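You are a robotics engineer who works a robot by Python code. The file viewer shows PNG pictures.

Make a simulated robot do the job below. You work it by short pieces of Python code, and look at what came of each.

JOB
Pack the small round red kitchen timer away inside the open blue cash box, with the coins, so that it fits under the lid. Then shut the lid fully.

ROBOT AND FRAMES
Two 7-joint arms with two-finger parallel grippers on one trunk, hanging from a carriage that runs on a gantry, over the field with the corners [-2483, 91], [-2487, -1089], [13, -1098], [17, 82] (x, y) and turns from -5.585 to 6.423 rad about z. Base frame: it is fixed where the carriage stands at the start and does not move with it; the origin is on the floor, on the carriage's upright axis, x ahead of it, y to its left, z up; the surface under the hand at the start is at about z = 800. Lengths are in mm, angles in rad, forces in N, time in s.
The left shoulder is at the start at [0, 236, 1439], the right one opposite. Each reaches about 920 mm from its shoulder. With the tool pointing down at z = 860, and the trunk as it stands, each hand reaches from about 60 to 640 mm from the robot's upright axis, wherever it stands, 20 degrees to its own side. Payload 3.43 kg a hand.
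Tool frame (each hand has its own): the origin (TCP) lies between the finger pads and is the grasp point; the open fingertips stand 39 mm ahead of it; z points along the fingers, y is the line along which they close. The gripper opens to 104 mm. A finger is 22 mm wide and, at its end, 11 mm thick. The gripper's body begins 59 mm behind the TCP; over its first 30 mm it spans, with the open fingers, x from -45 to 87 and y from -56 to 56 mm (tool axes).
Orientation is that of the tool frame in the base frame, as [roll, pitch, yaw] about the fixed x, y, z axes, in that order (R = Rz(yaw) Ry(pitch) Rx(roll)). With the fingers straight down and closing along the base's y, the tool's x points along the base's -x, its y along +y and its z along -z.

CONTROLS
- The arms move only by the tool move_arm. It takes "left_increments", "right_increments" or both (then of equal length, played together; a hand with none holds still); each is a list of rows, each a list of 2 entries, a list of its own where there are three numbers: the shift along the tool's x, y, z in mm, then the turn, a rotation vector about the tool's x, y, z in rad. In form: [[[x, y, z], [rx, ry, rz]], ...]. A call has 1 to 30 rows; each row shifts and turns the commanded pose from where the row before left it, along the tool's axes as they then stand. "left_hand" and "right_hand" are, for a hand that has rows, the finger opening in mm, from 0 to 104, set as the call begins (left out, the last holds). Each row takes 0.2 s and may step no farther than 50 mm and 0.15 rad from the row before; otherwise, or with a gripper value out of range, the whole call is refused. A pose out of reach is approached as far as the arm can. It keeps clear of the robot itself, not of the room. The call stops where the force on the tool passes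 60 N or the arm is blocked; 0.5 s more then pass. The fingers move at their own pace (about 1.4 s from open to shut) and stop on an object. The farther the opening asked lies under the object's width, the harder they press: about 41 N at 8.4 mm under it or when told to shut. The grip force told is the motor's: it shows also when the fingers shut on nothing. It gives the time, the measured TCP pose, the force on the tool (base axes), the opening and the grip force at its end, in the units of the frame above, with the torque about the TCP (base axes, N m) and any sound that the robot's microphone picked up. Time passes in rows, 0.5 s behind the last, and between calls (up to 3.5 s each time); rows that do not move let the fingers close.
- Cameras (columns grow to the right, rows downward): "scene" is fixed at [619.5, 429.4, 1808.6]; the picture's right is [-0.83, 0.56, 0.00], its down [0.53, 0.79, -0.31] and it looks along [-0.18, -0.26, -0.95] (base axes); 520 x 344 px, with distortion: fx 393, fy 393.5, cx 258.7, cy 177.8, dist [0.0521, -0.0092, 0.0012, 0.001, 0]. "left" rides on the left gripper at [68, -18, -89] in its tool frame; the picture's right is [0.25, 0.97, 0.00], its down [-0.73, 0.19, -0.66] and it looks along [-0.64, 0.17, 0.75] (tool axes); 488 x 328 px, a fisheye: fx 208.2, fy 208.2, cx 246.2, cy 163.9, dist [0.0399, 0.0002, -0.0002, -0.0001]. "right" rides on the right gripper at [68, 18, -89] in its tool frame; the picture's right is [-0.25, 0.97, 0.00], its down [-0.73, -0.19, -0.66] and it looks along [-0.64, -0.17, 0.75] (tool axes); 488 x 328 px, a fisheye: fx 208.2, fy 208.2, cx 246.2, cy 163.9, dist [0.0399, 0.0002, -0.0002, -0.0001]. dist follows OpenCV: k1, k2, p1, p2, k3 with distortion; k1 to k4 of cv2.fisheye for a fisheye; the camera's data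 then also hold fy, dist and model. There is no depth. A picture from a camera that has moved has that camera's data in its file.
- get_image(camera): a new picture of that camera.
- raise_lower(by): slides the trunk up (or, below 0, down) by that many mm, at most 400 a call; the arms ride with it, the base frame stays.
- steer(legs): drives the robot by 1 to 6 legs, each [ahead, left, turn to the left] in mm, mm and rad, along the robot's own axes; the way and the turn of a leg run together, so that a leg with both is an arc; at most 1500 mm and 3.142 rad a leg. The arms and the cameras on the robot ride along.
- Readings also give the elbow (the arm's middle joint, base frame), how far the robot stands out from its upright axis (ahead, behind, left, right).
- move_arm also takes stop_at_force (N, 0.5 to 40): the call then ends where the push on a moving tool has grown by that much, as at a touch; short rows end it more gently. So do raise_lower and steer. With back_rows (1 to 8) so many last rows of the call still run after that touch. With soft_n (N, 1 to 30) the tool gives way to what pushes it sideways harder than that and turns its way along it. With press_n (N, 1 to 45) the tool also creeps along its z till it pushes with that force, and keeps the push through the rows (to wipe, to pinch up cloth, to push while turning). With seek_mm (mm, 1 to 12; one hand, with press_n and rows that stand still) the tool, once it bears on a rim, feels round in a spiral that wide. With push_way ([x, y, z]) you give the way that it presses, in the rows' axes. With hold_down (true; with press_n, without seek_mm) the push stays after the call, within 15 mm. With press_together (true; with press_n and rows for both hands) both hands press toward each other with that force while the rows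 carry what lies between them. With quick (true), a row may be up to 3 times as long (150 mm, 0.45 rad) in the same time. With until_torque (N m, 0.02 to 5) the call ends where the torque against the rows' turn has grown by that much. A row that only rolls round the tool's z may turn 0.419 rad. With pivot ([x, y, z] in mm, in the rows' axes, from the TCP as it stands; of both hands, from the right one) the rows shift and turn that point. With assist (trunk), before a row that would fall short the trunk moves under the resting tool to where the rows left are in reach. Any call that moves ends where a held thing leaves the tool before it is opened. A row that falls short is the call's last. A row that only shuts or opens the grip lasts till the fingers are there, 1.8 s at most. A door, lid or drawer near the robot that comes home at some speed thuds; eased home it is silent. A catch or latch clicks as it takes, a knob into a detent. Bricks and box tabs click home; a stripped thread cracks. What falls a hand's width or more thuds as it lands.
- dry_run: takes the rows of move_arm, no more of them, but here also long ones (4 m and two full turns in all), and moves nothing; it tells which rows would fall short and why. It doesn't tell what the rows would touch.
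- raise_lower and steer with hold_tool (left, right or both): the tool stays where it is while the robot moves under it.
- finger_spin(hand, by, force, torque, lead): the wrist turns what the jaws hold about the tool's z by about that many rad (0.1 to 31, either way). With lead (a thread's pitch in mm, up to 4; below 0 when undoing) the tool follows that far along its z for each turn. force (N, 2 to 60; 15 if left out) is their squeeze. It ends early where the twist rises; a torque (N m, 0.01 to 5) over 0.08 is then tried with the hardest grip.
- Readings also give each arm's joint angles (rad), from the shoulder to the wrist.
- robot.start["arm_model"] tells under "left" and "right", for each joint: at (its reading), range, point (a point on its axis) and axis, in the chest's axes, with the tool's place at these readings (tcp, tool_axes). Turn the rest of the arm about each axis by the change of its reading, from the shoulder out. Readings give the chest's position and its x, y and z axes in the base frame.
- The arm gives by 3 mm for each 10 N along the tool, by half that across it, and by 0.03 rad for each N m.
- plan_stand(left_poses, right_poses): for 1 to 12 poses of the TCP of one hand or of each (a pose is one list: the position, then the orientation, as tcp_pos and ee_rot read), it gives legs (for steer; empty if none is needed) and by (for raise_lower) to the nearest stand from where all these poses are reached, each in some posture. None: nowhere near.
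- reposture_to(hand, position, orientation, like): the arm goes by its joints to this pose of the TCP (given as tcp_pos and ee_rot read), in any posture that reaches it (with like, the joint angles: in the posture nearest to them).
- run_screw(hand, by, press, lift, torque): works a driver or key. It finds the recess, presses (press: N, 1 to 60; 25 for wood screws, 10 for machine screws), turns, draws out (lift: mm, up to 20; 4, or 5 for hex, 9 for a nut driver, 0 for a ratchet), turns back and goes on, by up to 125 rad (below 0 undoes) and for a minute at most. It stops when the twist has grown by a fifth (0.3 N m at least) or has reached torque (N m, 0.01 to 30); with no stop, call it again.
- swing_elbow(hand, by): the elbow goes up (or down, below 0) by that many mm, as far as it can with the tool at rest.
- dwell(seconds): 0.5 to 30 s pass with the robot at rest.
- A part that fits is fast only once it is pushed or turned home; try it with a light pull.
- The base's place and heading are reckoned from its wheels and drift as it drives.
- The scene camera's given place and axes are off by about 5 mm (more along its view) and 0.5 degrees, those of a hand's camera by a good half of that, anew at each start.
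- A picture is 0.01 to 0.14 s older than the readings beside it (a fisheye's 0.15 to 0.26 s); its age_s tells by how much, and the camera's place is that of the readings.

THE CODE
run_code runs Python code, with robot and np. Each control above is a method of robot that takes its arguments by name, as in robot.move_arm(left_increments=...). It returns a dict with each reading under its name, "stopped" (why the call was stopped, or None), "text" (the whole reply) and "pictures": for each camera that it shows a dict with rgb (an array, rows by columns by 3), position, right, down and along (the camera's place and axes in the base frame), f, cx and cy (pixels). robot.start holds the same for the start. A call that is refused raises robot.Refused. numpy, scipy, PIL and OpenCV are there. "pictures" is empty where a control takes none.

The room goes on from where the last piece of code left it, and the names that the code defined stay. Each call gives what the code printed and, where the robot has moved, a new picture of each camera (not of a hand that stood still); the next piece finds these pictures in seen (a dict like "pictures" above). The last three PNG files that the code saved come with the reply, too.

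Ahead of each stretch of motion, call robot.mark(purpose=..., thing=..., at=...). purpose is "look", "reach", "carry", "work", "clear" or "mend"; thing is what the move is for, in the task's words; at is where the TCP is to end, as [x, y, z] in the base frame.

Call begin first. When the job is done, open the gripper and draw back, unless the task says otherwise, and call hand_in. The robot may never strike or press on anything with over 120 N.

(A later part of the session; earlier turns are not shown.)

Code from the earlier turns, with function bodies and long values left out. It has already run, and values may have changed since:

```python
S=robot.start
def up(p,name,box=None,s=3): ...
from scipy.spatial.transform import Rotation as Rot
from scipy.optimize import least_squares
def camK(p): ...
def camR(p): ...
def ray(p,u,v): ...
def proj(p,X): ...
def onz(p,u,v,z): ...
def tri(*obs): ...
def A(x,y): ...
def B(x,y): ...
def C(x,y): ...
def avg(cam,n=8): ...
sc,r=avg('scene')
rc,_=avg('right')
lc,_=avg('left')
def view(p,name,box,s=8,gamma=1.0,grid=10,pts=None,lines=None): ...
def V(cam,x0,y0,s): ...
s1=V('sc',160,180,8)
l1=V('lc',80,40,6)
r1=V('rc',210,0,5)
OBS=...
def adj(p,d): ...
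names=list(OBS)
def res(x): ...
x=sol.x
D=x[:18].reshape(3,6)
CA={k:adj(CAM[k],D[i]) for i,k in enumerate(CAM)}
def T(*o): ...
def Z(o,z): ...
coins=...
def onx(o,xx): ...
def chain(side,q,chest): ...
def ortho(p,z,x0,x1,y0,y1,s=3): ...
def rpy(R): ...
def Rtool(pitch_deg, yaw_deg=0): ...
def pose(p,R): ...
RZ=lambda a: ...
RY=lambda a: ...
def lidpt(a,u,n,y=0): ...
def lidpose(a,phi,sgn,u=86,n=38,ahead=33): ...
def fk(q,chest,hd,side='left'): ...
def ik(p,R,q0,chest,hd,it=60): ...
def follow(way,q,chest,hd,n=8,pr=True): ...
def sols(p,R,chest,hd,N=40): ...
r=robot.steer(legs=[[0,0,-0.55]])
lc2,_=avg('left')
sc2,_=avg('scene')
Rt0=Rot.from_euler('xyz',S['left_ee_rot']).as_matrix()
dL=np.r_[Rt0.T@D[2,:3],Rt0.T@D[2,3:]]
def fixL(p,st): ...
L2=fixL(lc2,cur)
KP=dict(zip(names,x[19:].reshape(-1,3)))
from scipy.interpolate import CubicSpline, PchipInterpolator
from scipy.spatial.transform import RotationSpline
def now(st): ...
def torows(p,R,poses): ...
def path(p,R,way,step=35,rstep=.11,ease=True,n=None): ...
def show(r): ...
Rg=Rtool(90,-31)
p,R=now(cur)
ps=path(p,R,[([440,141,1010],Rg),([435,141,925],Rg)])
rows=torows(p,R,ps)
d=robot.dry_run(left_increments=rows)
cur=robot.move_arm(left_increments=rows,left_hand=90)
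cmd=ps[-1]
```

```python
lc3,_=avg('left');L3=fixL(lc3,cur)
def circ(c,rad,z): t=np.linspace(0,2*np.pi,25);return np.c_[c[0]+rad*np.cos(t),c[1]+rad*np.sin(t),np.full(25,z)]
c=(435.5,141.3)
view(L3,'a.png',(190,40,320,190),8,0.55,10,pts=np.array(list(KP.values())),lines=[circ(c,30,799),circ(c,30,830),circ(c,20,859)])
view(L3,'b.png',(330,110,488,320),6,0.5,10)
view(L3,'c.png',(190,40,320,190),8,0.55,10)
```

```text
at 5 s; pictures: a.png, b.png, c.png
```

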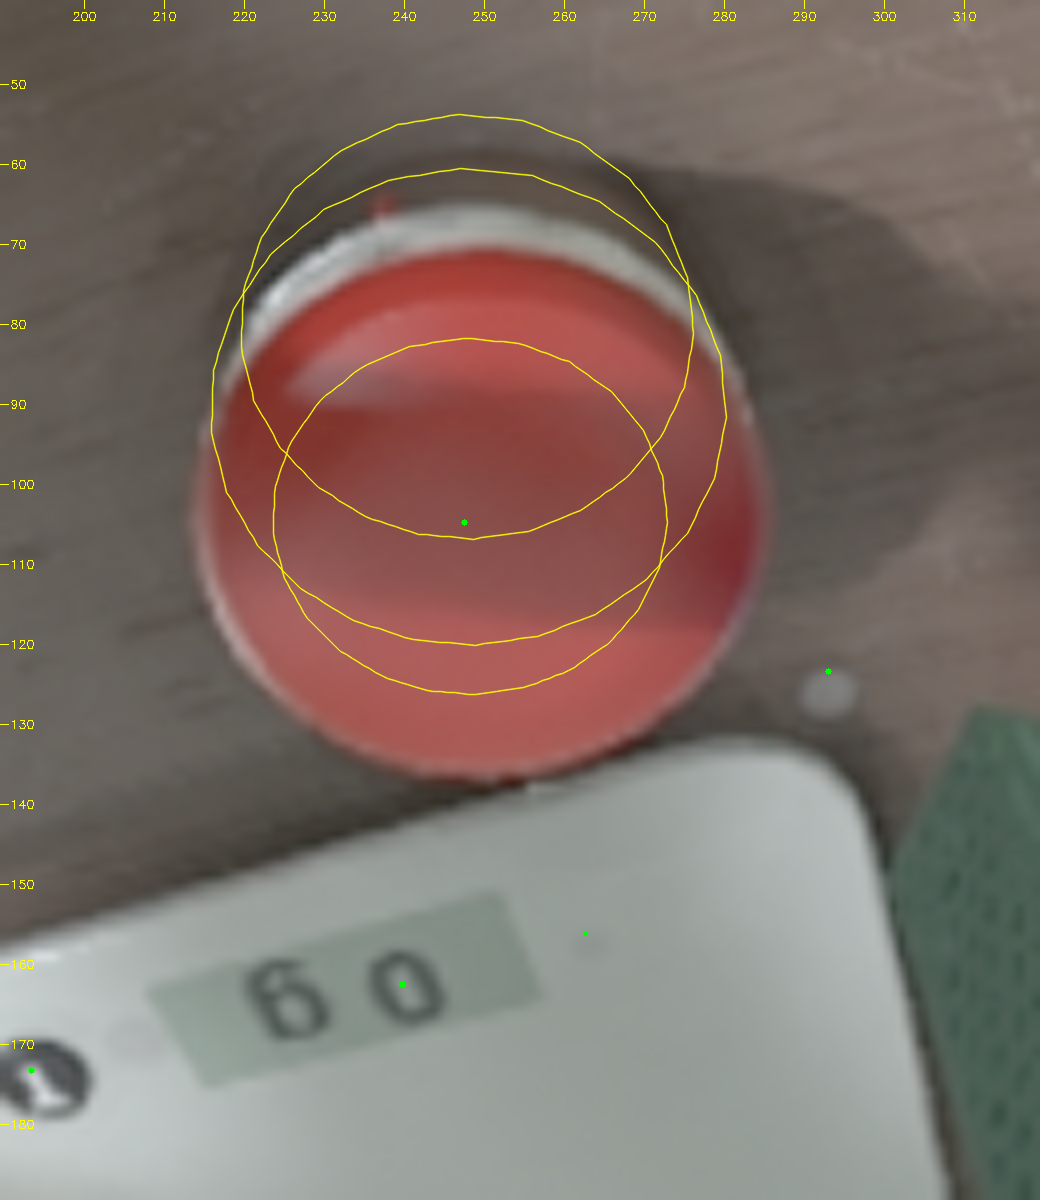

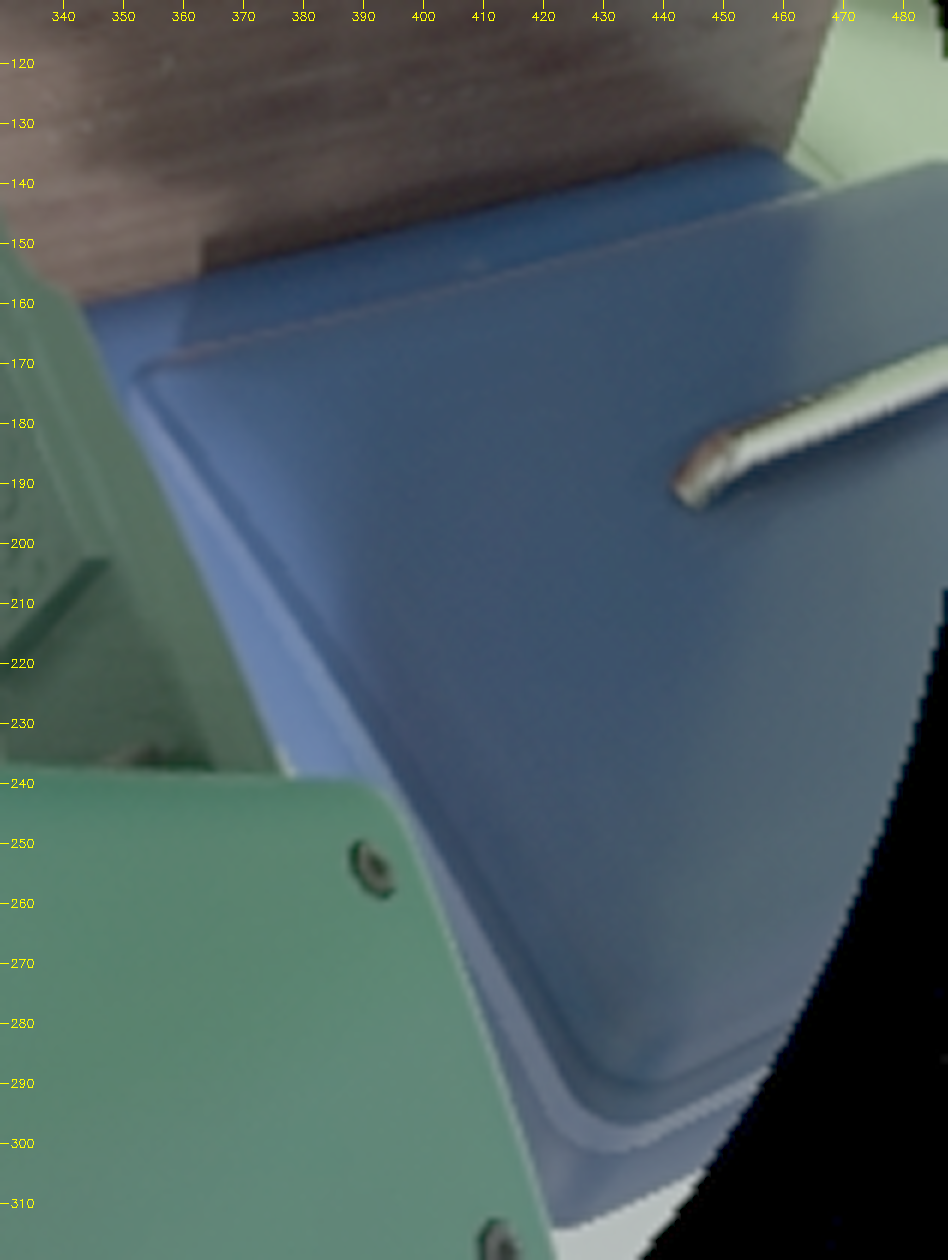

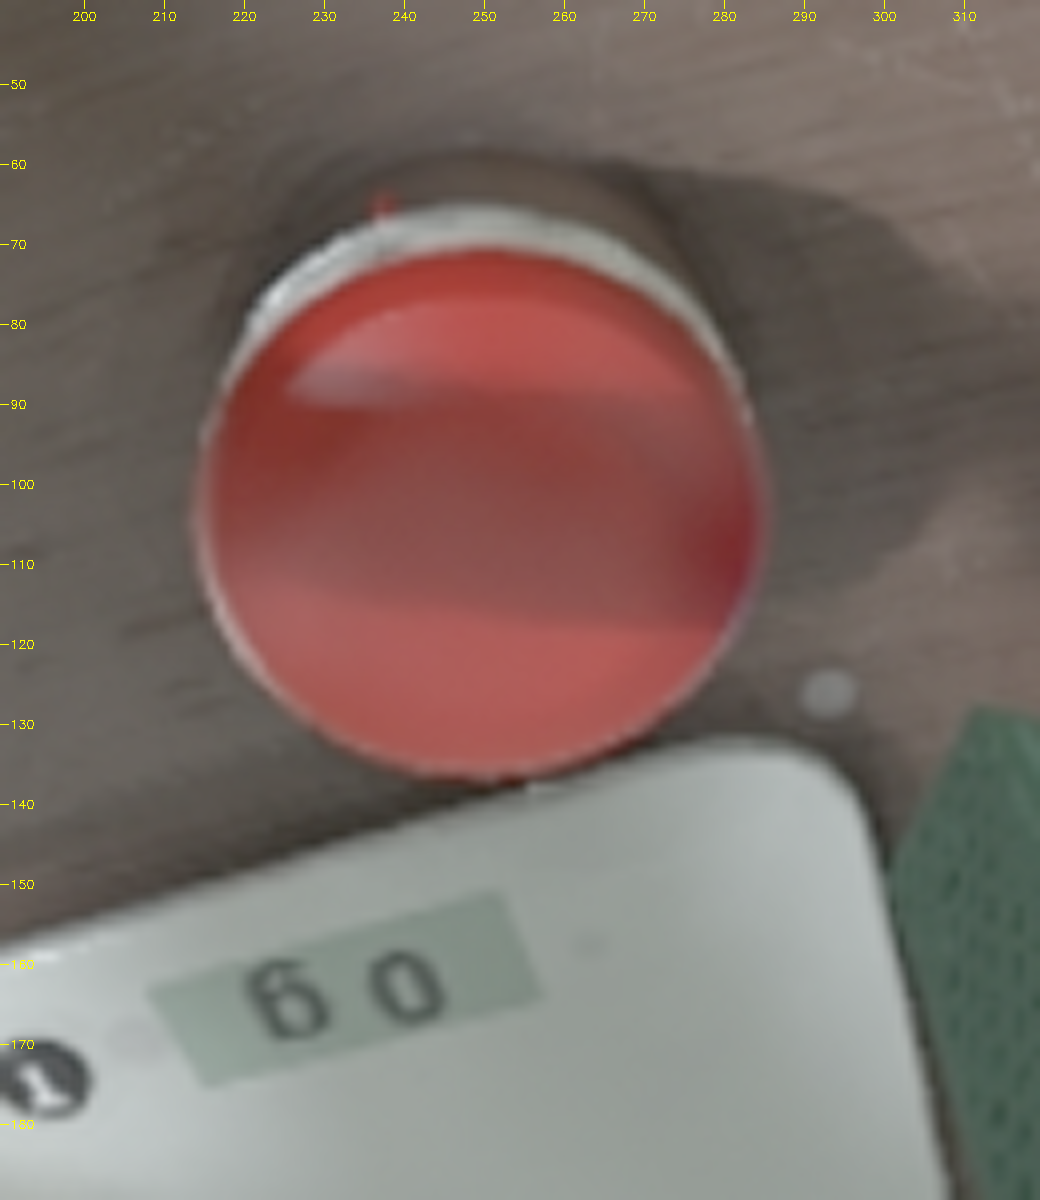

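```python
ps=path(*cmd,[([436.5,141.5,847],Rg)],step=28)
cur=robot.move_arm(left_increments=torows(*cmd,ps));cmd=ps[-1];show(cur)
if not cur['stopped']:
    cur=robot.move_arm(left_increments=[[[0,0,0],[0,0,0]]],left_hand=53);show(cur)
```

```text
stopped None
time_s 6.0
left_tcp_pos [435.9, 141.9, 847.1]
left_ee_rot [3.14, 0.0, 2.597]
left_contact_force [0.2, 0.7, 0.6]
left_moment [0.0, -0.02, 0.01]
left_gripper_width 90.1
left_finger_force 0.1
left_joint angles [0.356, -0.572, 0.567, 1.464, 2.599, 1.758, 2.243]
left_elbow [73.5, 212.0, 1141.7]
chest position [-0.4, -0.6, 1437.5]
right_tcp_pos [440.2, -181.2, 1134.8]
["left joints allow a turn about the tool's z of: [5.236, -0.698]"]
stopped None
time_s 7.1
left_tcp_pos [435.9, 141.9, 847.0]
left_ee_rot [3.14, 0.0, 2.597]
left_contact_force [0.6, -0.4, -0.2]
left_moment [-0.01, -0.02, 0.03]
left_gripper_width 61.9
left_finger_force 34.4
left_joint angles [0.356, -0.572, 0.567, 1.464, 2.599, 1.758, 2.243]
left_elbow [71.9, 212.3, 1140.8]
chest position [-0.4, -0.6, 1437.4]
right_tcp_pos [440.2, -181.2, 1134.8]
['left_mean force: [0.05, 0.01, 0.22]', 'right_mean force: [-0.11, -0.22, 0.02]', "left joints allow a turn about the tool's z of: [5.236, -0.698]"]
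at 7 s; pictures: scene, left
```

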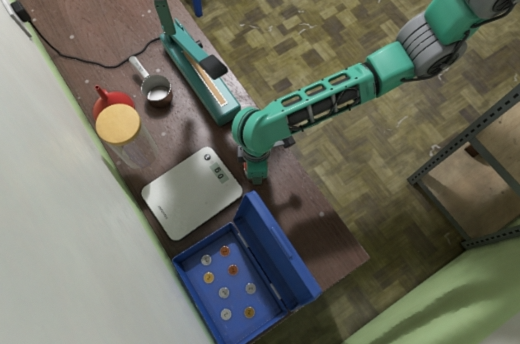

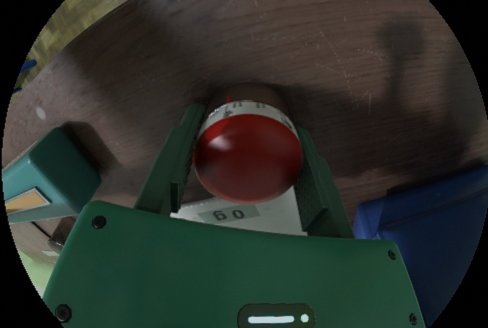

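```python
lc4,_=avg('left');L4=fixL(lc4,cur)
a,b,c=coins[[2,3,4],:2]
cc=np.linalg.solve(2*np.array([b-a,c-a]),[b@b-a@a,c@c-a@a]);print(cc,np.linalg.norm(cc-a))
tgt=cc+[2,1]
way=[([442,141,895],Rg),([520,139,925],Rg),([628,150,930],Rg),([657,225,930],Rg),([tgt[0],tgt[1],918],Rg)]
ps=path(*cmd,way,step=34)
rows=torows(*cmd,ps);print(len(rows))
print(np.array([p for p,_ in ps]).round())
print(robot.dry_run(left_increments=rows+[[[0,0,68],[0,0,0]]])['text'])
```

```text
[660.04491045 325.28577118] 33.33040616446426
15
[[437. 141. 864.]
 [441. 141. 891.]
 [456. 140. 908.]
 [490. 139. 920.]
 [525. 139. 925.]
 [560. 140. 928.]
 [595. 144. 929.]
 [623. 148. 930.]
 [640. 163. 930.]
 [652. 197. 930.]
 [658. 231. 930.]
 [660. 262. 928.]
 [661. 294. 924.]
 [662. 317. 920.]
 [662. 326. 918.]]
every row is in reach
at 7 s; pictures: scene
```

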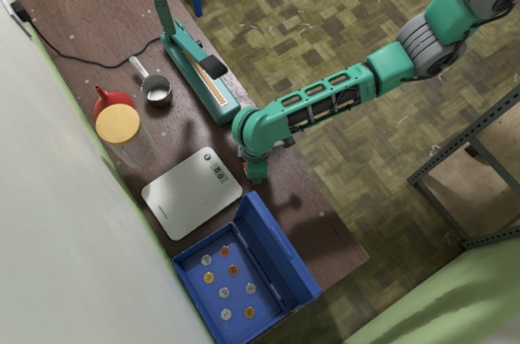

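```python
robot.mark(purpose="carry",thing="red kitchen timer into the blue cash box",at=[float(tgt[0]),float(tgt[1]),851])
cur=robot.move_arm(left_increments=rows);cmd=ps[-1];show(cur)
lc5,_=avg('left');L5=fixL(lc5,cur)
view(L5,'a.png',(60,0,440,260),4,0.55,20,pts=coins)
```

```text
stopped None
time_s 10.8
left_tcp_pos [661.9, 326.1, 916.6]
left_ee_rot [3.14, 0.0, 2.597]
left_contact_force [0.4, -0.2, -1.9]
left_moment [0.04, -0.02, 0.0]
left_gripper_width 61.9
left_finger_force 33.5
left_joint angles [0.77, 0.271, 0.463, 0.78, 2.564, 1.831, 1.796]
left_elbow [295.2, 240.5, 1189.3]
chest position [-0.4, -0.6, 1441.2]
right_tcp_pos [440.0, -181.2, 1134.8]
["left joints allow a turn about the tool's z of: [4.887, -1.222]"]
at 11 s; pictures: scene, left, a.png
```

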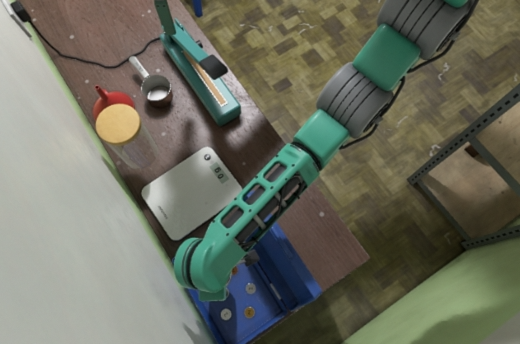

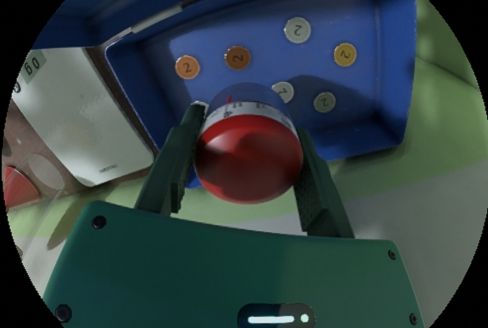

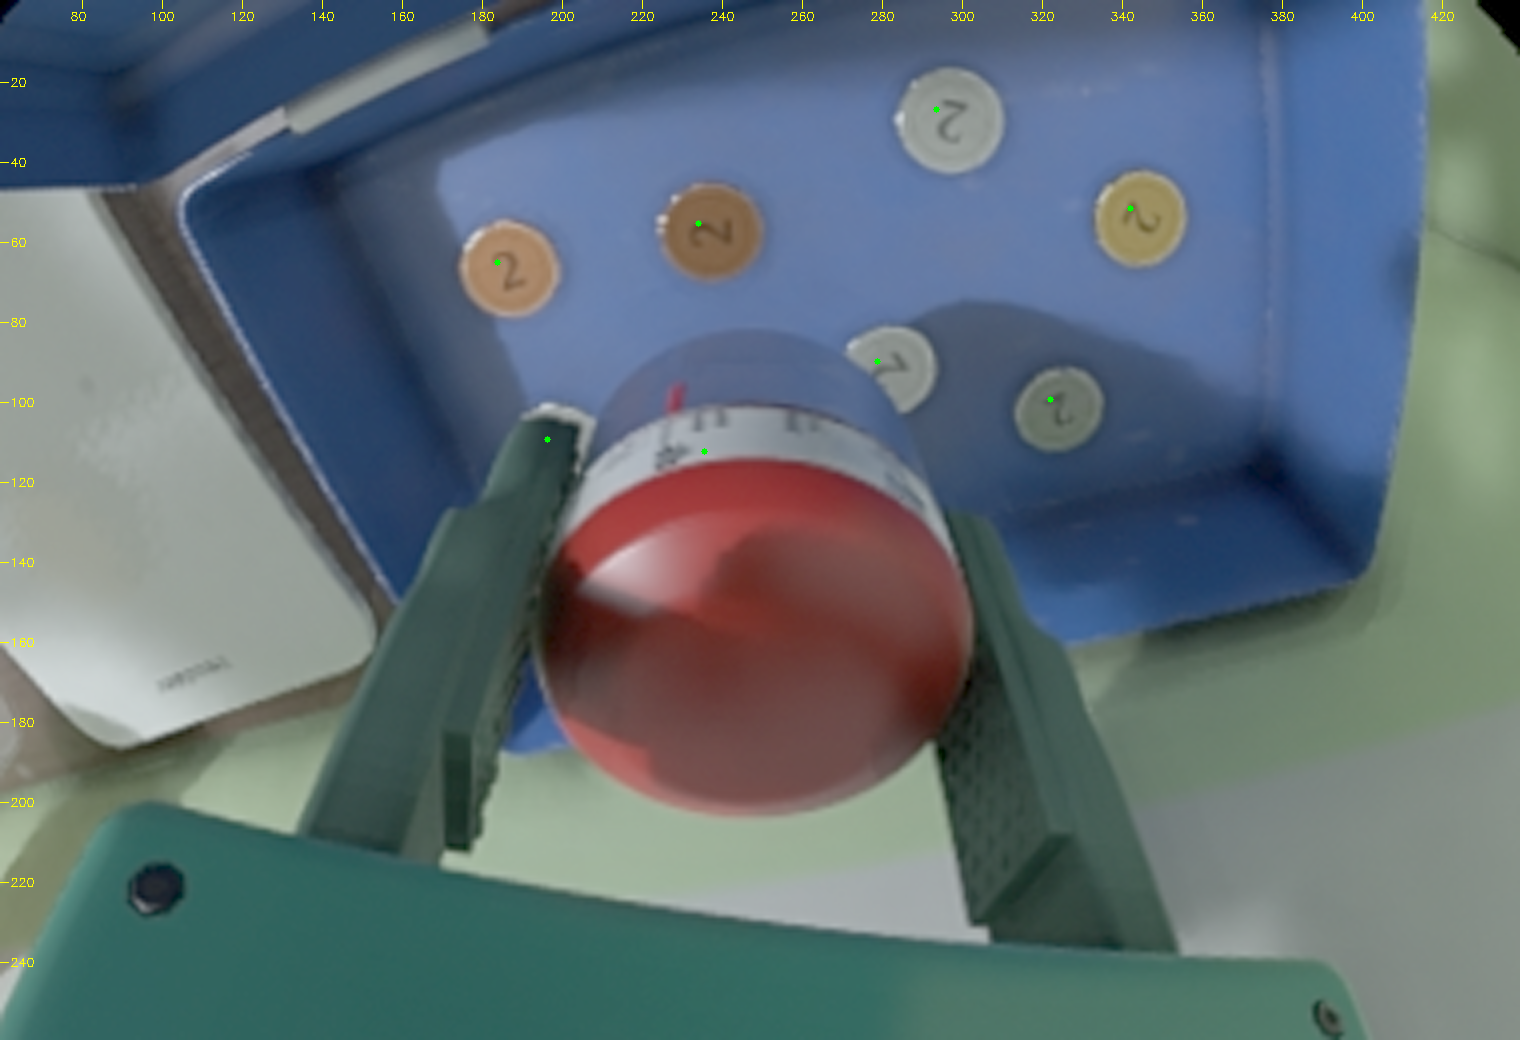

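```python
ps=path(*cmd,[([662,326.5,859],Rg)],step=24)
cur=robot.move_arm(left_increments=torows(*cmd,ps));cmd=ps[-1];show(cur)
if not cur['stopped'] and np.linalg.norm(cur['left_contact_force'])<5:
    cur=robot.move_arm(left_increments=[[[0,0,2],[0,0,0]]]*7,stop_at_force=3);show(cur)
```

```text
stopped None
time_s 12.2
left_tcp_pos [662.2, 325.1, 857.7]
left_ee_rot [3.14, 0.0, 2.599]
left_contact_force [-0.5, 0.5, -0.4]
left_moment [-0.05, 0.03, 0.0]
left_gripper_width 61.9
left_finger_force 33.6
left_joint angles [0.771, 0.394, 0.3, 0.656, 2.66, 1.614, 1.89]
left_elbow [311.9, 247.4, 1192.9]
chest position [-0.4, -0.6, 1441.2]
right_tcp_pos [440.0, -181.3, 1134.8]
["left joints allow a turn about the tool's z of: [4.887, -1.047]"]
stopped stopped in row 5 (left hand): the force on the tool changed by as much as was asked; the commanded pose now lies on the row's line, as far along as the tool got
time_s 13.7
left_tcp_pos [662.2, 326.3, 853.8]
left_ee_rot [3.14, 0.0, 2.597]
left_contact_force [-0.2, -0.8, -1.3]
left_moment [-0.03, -0.02, 0.0]
left_gripper_width 61.9
left_finger_force 33.3
left_joint angles [0.771, 0.414, 0.283, 0.641, 2.669, 1.592, 1.899]
left_elbow [313.6, 245.7, 1190.2]
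chest position [-0.3, -0.6, 1441.2]
right_tcp_pos [440.1, -181.3, 1134.8]
["left joints allow a turn about the tool's z of: [4.887, -1.047]", "stopped in row 5 (left hand): the force on the tool changed by as much as was asked; the commanded pose now lies on the row's line, as far along as the tool got"]
at 14 s; pictures: scene, left
```

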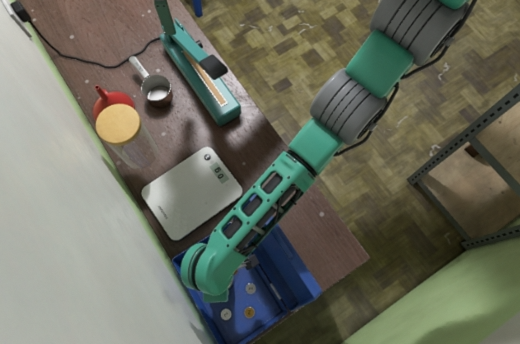

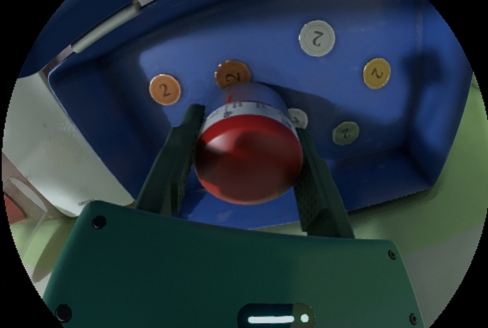

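```python
cur=robot.move_arm(left_increments=[[[0,0,2],[0,0,0]],[[0,0,0],[0,0,0]],[[0,0,0],[0,0,0]]]);show(cur)
lc6,_=avg('left');L6=fixL(lc6,cur)
view(L6,'a.png',(20,0,460,250),3,0.55,20)
```

```text
stopped None
time_s 14.3
left_tcp_pos [662.6, 326.4, 853.5]
left_ee_rot [-3.14, 0.003, 2.598]
left_contact_force [-0.2, -1.8, 4.4]
left_moment [-0.05, 0.01, -0.04]
left_gripper_width 61.9
left_finger_force 33.9
left_joint angles [0.771, 0.412, 0.281, 0.641, 2.672, 1.588, 1.899]
left_elbow [313.6, 245.7, 1190.2]
chest position [-0.2, -0.6, 1441.3]
right_tcp_pos [440.2, -181.3, 1134.9]
['left_mean force: [-0.99, -0.97, 2.95]', 'right_mean force: [-0.43, 0.0, -0.17]', "left joints allow a turn about the tool's z of: [4.887, -1.047]"]
at 14 s; pictures: scene, a.png
```

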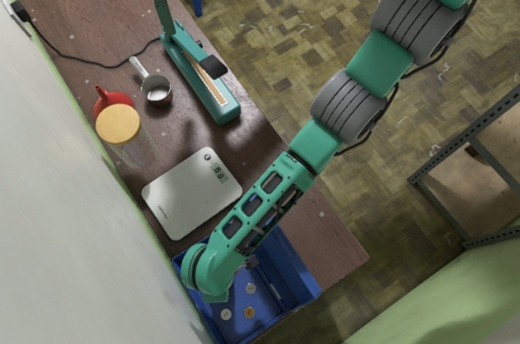

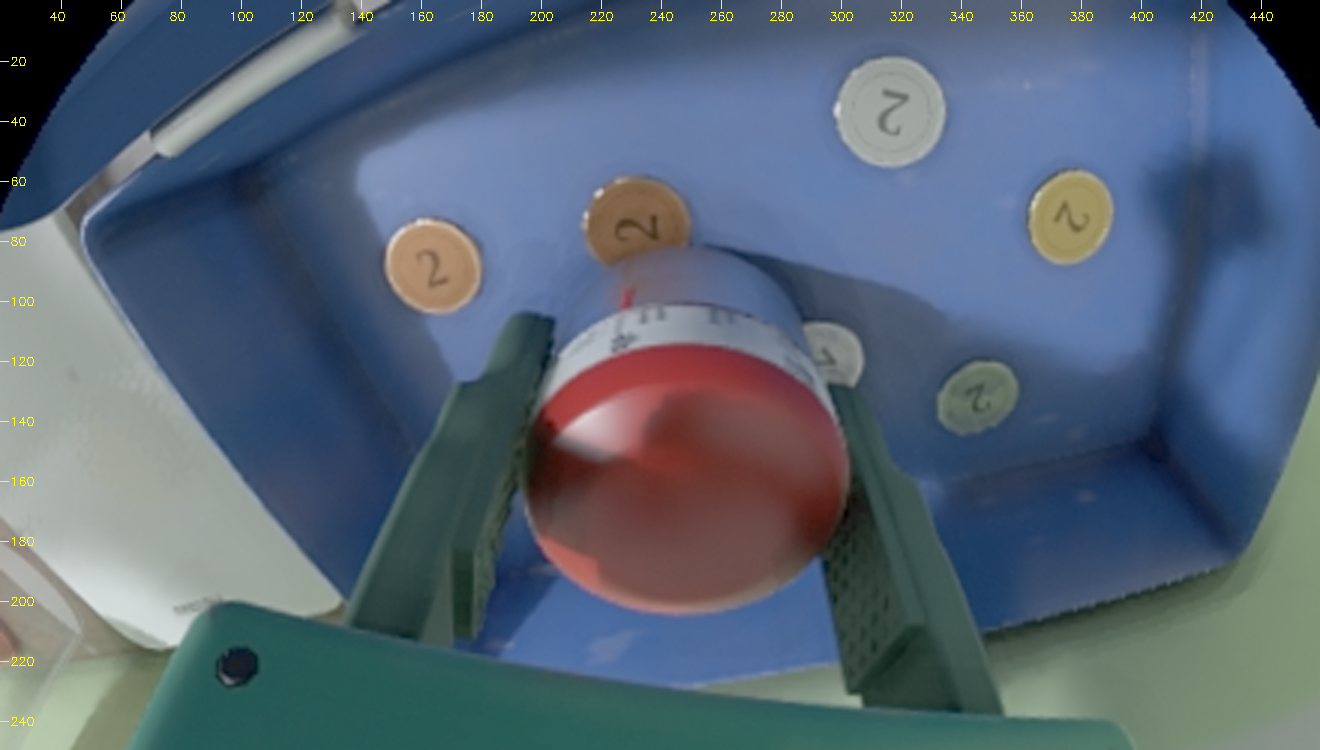

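```python
view(L3,'a.png',(0,0,488,328),3,0.55,20,pts=np.array(list(KP.values())))
view(L4,'b.png',(0,0,488,328),3,0.55,20,pts=np.array(list(KP.values())))
view(L5,'c.png',(0,0,244,200),6,0.55,10,pts=np.array(list(KP.values())))
```

```text
at 14 s; pictures: a.png, b.png, c.png
```

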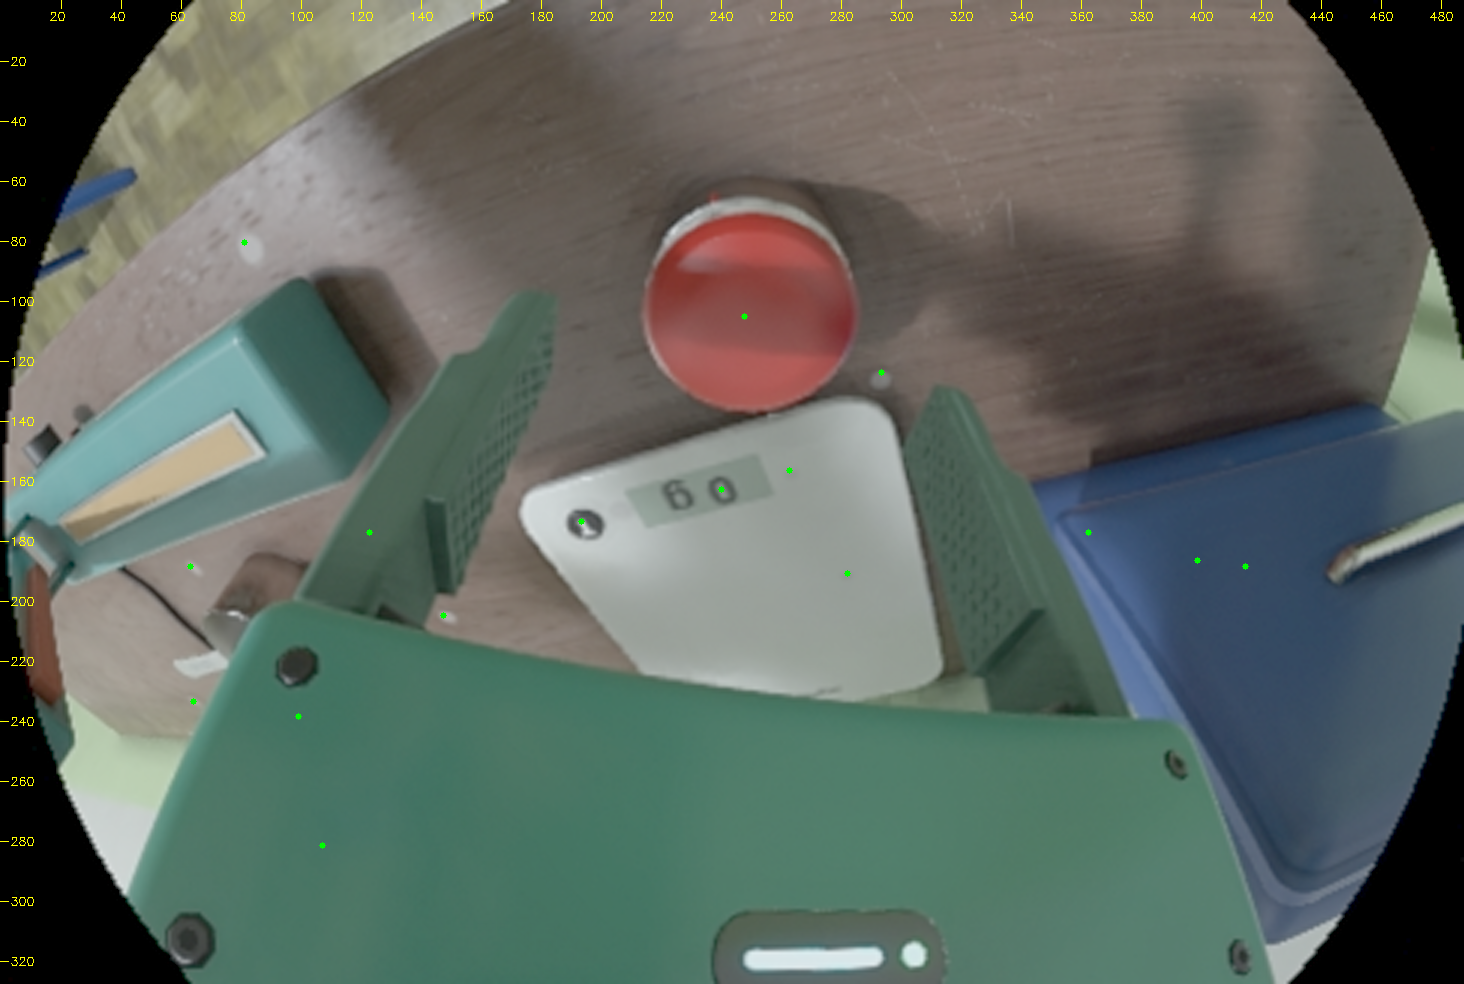

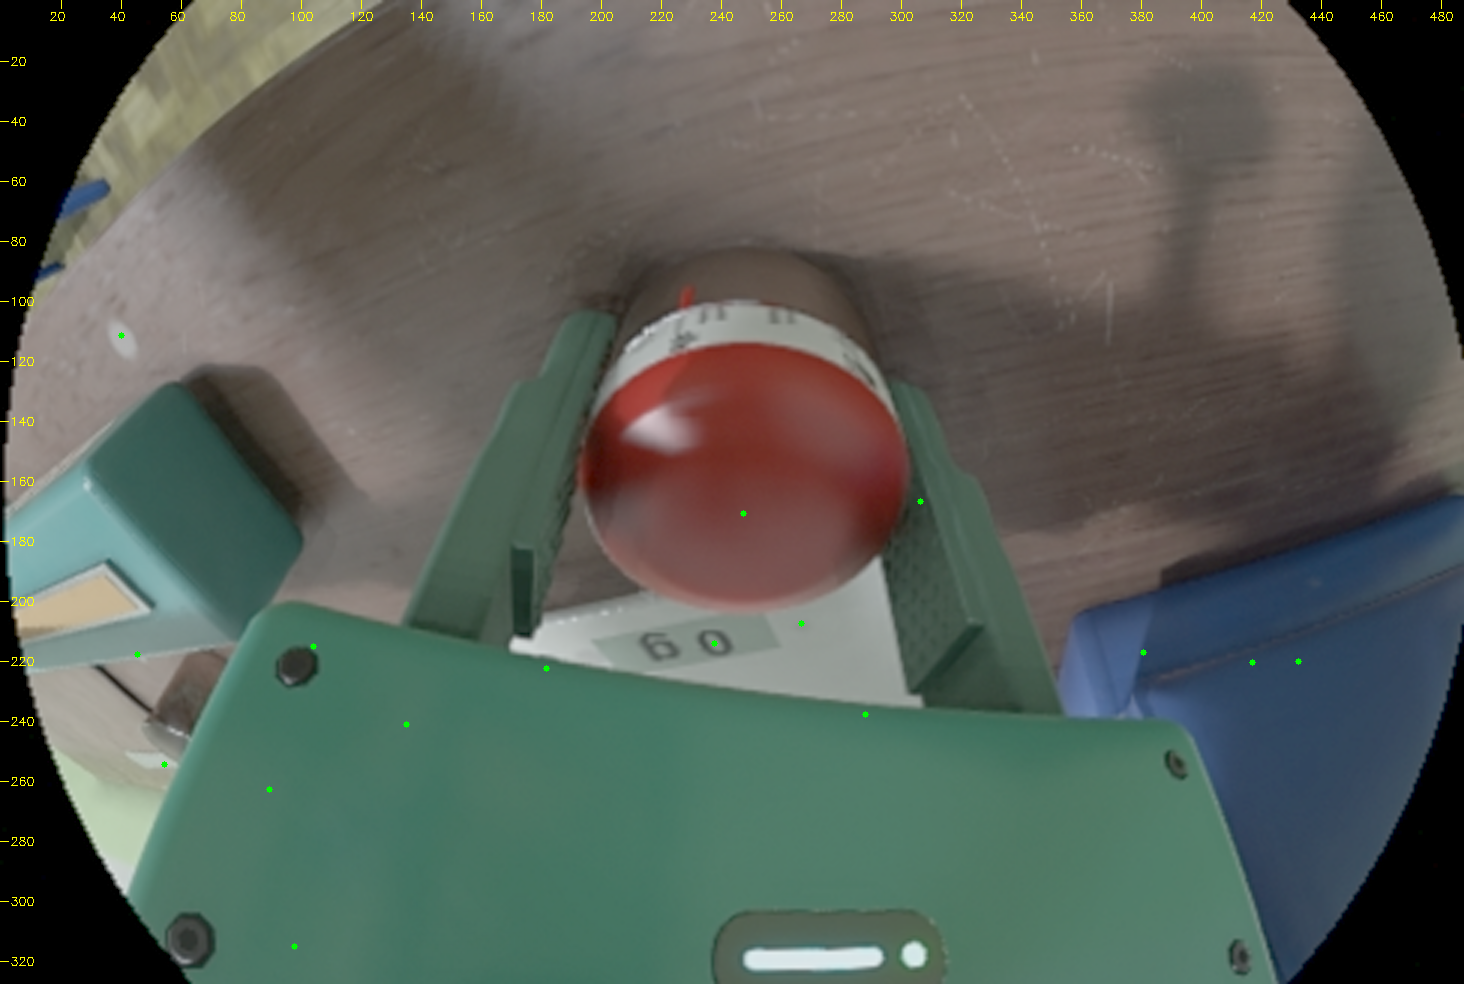

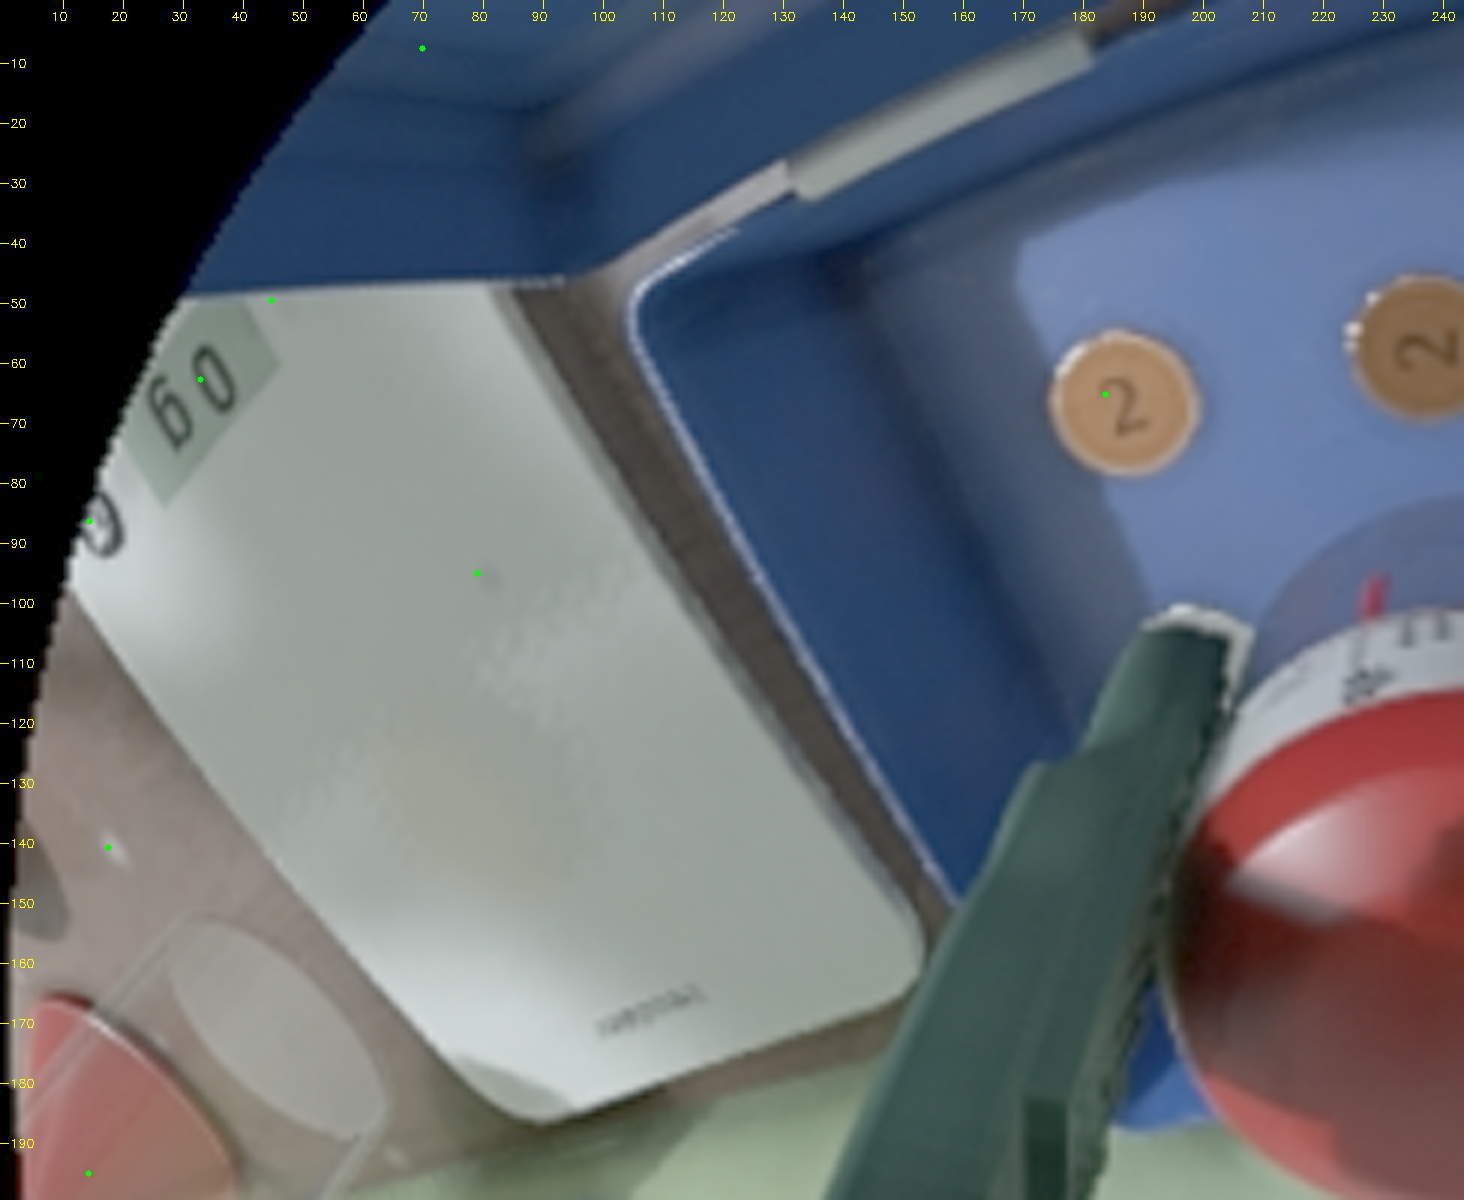

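```python
m2a=V('l2',90,0,6);m2b=V('l2',285,25,7);m3=V('l3',0,0,3);m3a=V('l3',190,40,8);m3b=V('l3',330,110,6);m4=V('l4',0,0,3);m5=V('l5',60,0,4);m5c=V('l5',0,0,6);m6=V('l6',20,0,3)
lh=V('lc',170,115,14);rh=V('rc',380,50,16)
O={k:list(v) for k,v in OBS.items()}
O['t2']+=[m2a(79,658),m3(194,568)];O['t8']+=[m2a(397,537)];O['t7']+=[m2a(1046,275),m3a(828,692)]
O['btn']+=[m2a(697,460),m3(586,524)];O['zero']+=[m2a(864,405),m3a(407,988),m4(716,642),m5c(214,378)]
O['spk']+=[m5c(490,578)];O['spk2']+=[m3a(589,944)];O['t5']+=[m3(250,249),m4(122,340)];O['t1']+=[m3(447,617),m5c(115,851)]
O['c1']+=[m2b(216,428),m5(510,269),m6(433,266)];O['c2']+=[m2b(449,523)];O['c3']+=[m2b(555,555),m5(1059,409),m6(977,398)]
O['c4']=[s1(585,720),m2b(356,420),m5(712,232)];O['c5']=[s1(726,868),m5(950,121),m6(891,112)];O['c6']=[s1(716,1060),m2b(621,424),m5(1140,219),m6(1071,217)]
O['hingeA']=[s1(626,425),m5c(798,181),m6(158,143)];O['hingeB']=[s1(706,540),m5c(1084,50),m6(352,18)]
O['footR']=[lh(232,305),rh(228,305),m2b(416,203),m3b(692,492)]
O['footL']=[lh(985,468),rh(972,268),m2b(797,157)]
O['bendR']=[lh(300,283),rh(300,238),m2b(450,172),m3b(728,445)]
O['bendL']=[lh(935,405),rh(935,222),m2b(772,135)]
O['lidrimL']=[s1(1236,950),l1(1172,882),m2b(1216,267)]
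O['lidtopL']=[s1(1297,888),l1(1188,818),m2b(1200,178)]
O['boxFL']=[l1(994,917),r1(1050,680),m2b(775,678),m5(1370,575),m6(1242,560)]
O['boxNR']=[s1(567,338),m5c(632,305),m6(85,232)]
RAW={'sc':sc,'rc':rc,'lc':lc,'l2':lc2,'l3':lc3,'l4':lc4,'l5':lc5,'l6':lc6}
ck=list(RAW);nm=list(O)
Rt={k:(Rt0 if k=='lc' else Rg) for k in ck[2:]}
def cams(x):
    cs={'sc':adj(sc,x[0:6]),'rc':adj(rc,x[6:12])};m=x[12:18]
    for i,k in enumerate(ck[2:]):
        cs[k]=adj(RAW[k],np.r_[Rt[k]@m[:3],Rt[k]@m[3:]]+x[18+6*i:24+6*i])
    return cs
SG=np.r_[5,5,8,.008,.008,.008, 4,4,3,.007,.007,.007, 2.5,2.5,2.5,.005,.005,.005, 3,3,1,.002,.002,.005,np.tile([.7,.7,.7,.002,.002,.002],5)]
NP=len(SG)
CI=dict(CA,l2=L2,l3=L3,l4=L4,l5=L5,l6=L6)
X0=np.array([tri(*[(CI[c],u,v) for c,u,v in O[n]])[0] for n in nm])
byc={k:[(i,u,v) for i,n in enumerate(nm) for c,u,v in O[n] if c==k] for k in ck}
loose=np.array([1.0 if n.startswith(('foot','bend','lid','box','hinge')) else .4 for n in nm])
ti=[i for i,n in enumerate(nm) if n[0]=='t' and n!='timer']
def res2(x):
    cs=cams(x);X=x[NP+1:].reshape(-1,3);out=[x[:NP]/SG,(X[ti,2]-x[NP])/.3,[(x[NP]-800)/5]]
    for k in ck:
        a=np.array(byc[k]);i=a[:,0].astype(int);out.append(((proj(cs[k],X[i])-a[:,1:])/loose[i,None]).ravel())
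    return np.concatenate(out)
s2_=least_squares(res2,np.r_[np.zeros(NP),800,X0.ravel()],loss='soft_l1',x_scale='jac')
xx=s2_.x;np.set_printoptions(suppress=True,linewidth=160)
print(xx[:NP].reshape(-1,6).round(4),xx[NP],s2_.cost)
CB=cams(xx);KB=dict(zip(nm,xx[NP+1:].reshape(-1,3)))
for n in nm: print(n,KB[n].round(1),[round(float(np.linalg.norm(proj(CB[c],KB[n])[0]-[u,v])),1) for c,u,v in O[n]])
dL=xx[12:18].copy()
```

```text
[[ 3.8261  1.0387 -3.2523  0.0061 -0.0062  0.0044]
 [ 4.5647 -0.2051 -1.9904 -0.0012 -0.0068  0.0048]
 [ 1.9534 -1.1478 -2.8408  0.001  -0.004   0.0019]
 [-0.2525  0.1451  0.4679 -0.0007 -0.0006 -0.0011]
 [ 0.3715 -0.0379 -0.0323  0.0003 -0.0022 -0.0011]
 [-1.3428  0.3276  0.8011  0.0004  0.0008 -0.0007]
 [ 0.3363 -0.0323 -0.7536  0.0008 -0.0002  0.0004]
 [-0.0653 -0.2196 -0.4183 -0.001   0.0007  0.0005]
 [-0.0841 -0.0387  0.355  -0.0001  0.      0.0007]] 798.1656975778255 19.7773667992878
t1 [593.1 -96.  798.2] [0.1, 0.2, 0.1, 0.1, 0.2]
t2 [ 505.3 -281.1  798.2] [0.1, 0.2, 0.1, 0.1, 0.1]
t3 [ 693.6 -362.1  798.2] [0.2, 0.3, 0.1]
t4 [ 661.9 -522.3  798.2] [0.0, 0.0]
t5 [359.8 -50.6 798.2] [0.2, 0.1, 0.4, 0.3]
t6 [363.8 332.9 798.2] [0.2, 0.2]
t7 [504.9 178.1 798.2] [0.2, 0.1, 0.1, 0.3]
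t8 [519.1 -96.4 798.2] [0.3, 0.1, 0.1]
t9 [328.9 488.4 798.1] [0.3, 0.3]
btn [529.7  38.9 817.1] [0.1, 0.1, 0.0, 0.2, 0.2]
zero [528.8 103.9 816.6] [0.1, 0.5, 0.2, 0.2, 0.2, 0.1, 0.4]
spk [598.5 144.8 815.8] [0.1, 0.1, 0.0]
spk2 [528.5 133.3 816.1] [0.1, 0.0, 0.1, 0.0]
c1 [624.4 273.9 802.2] [0.1, 0.2, 0.1, 0.1, 0.1]
c2 [679.2 357.2 801.1] [0.1, 0.1, 0.2]
c3 [701.8 401.3 801.3] [0.1, 0.1, 0.2, 0.1, 0.1]
funnel [ 671.8 -233.6  923.8] [0.1, 0.2]
timer [439.6 140.2 857.1] [0.2, 0.3, 0.6]
c4 [632.  324.  801.7] [0.0, 0.0, 0.0]
c5 [620.  385.1 802.1] [0.1, 0.0, 0.0]
c6 [652.8 429.4 800.6] [0.1, 0.1, 0.2, 0.1]
hingeA [572.5 263.5 852.2] [0.7, 0.0, 0.1]
hingeB [572.7 302.3 846.3] [1.0, 1.0, 0.4]
footR [521.  300.9 929.5] [0.7, 0.2, 0.4, 0.5]
footL [522.5 409.4 929.9] [0.3, 0.3, 0.3]
bendR [516.3 310.1 926.7] [0.9, 0.9, 0.8, 0.7]
bendL [515.8 400.9 930.2] [0.8, 0.5, 0.4]
lidrimL [ 529.2  477.9 1013.3] [0.2, 0.3, 0.3]
lidtopL [ 508.7  475.3 1007.4] [0.4, 0.3, 0.5]
boxFL [742.9 475.7 850.6] [0.5, 0.1, 0.3, 0.8, 0.6]
boxNR [574.6 229.1 846.9] [0.2, 0.3, 0.2]
at 14 s; pictures: none, as the robot has not moved
```

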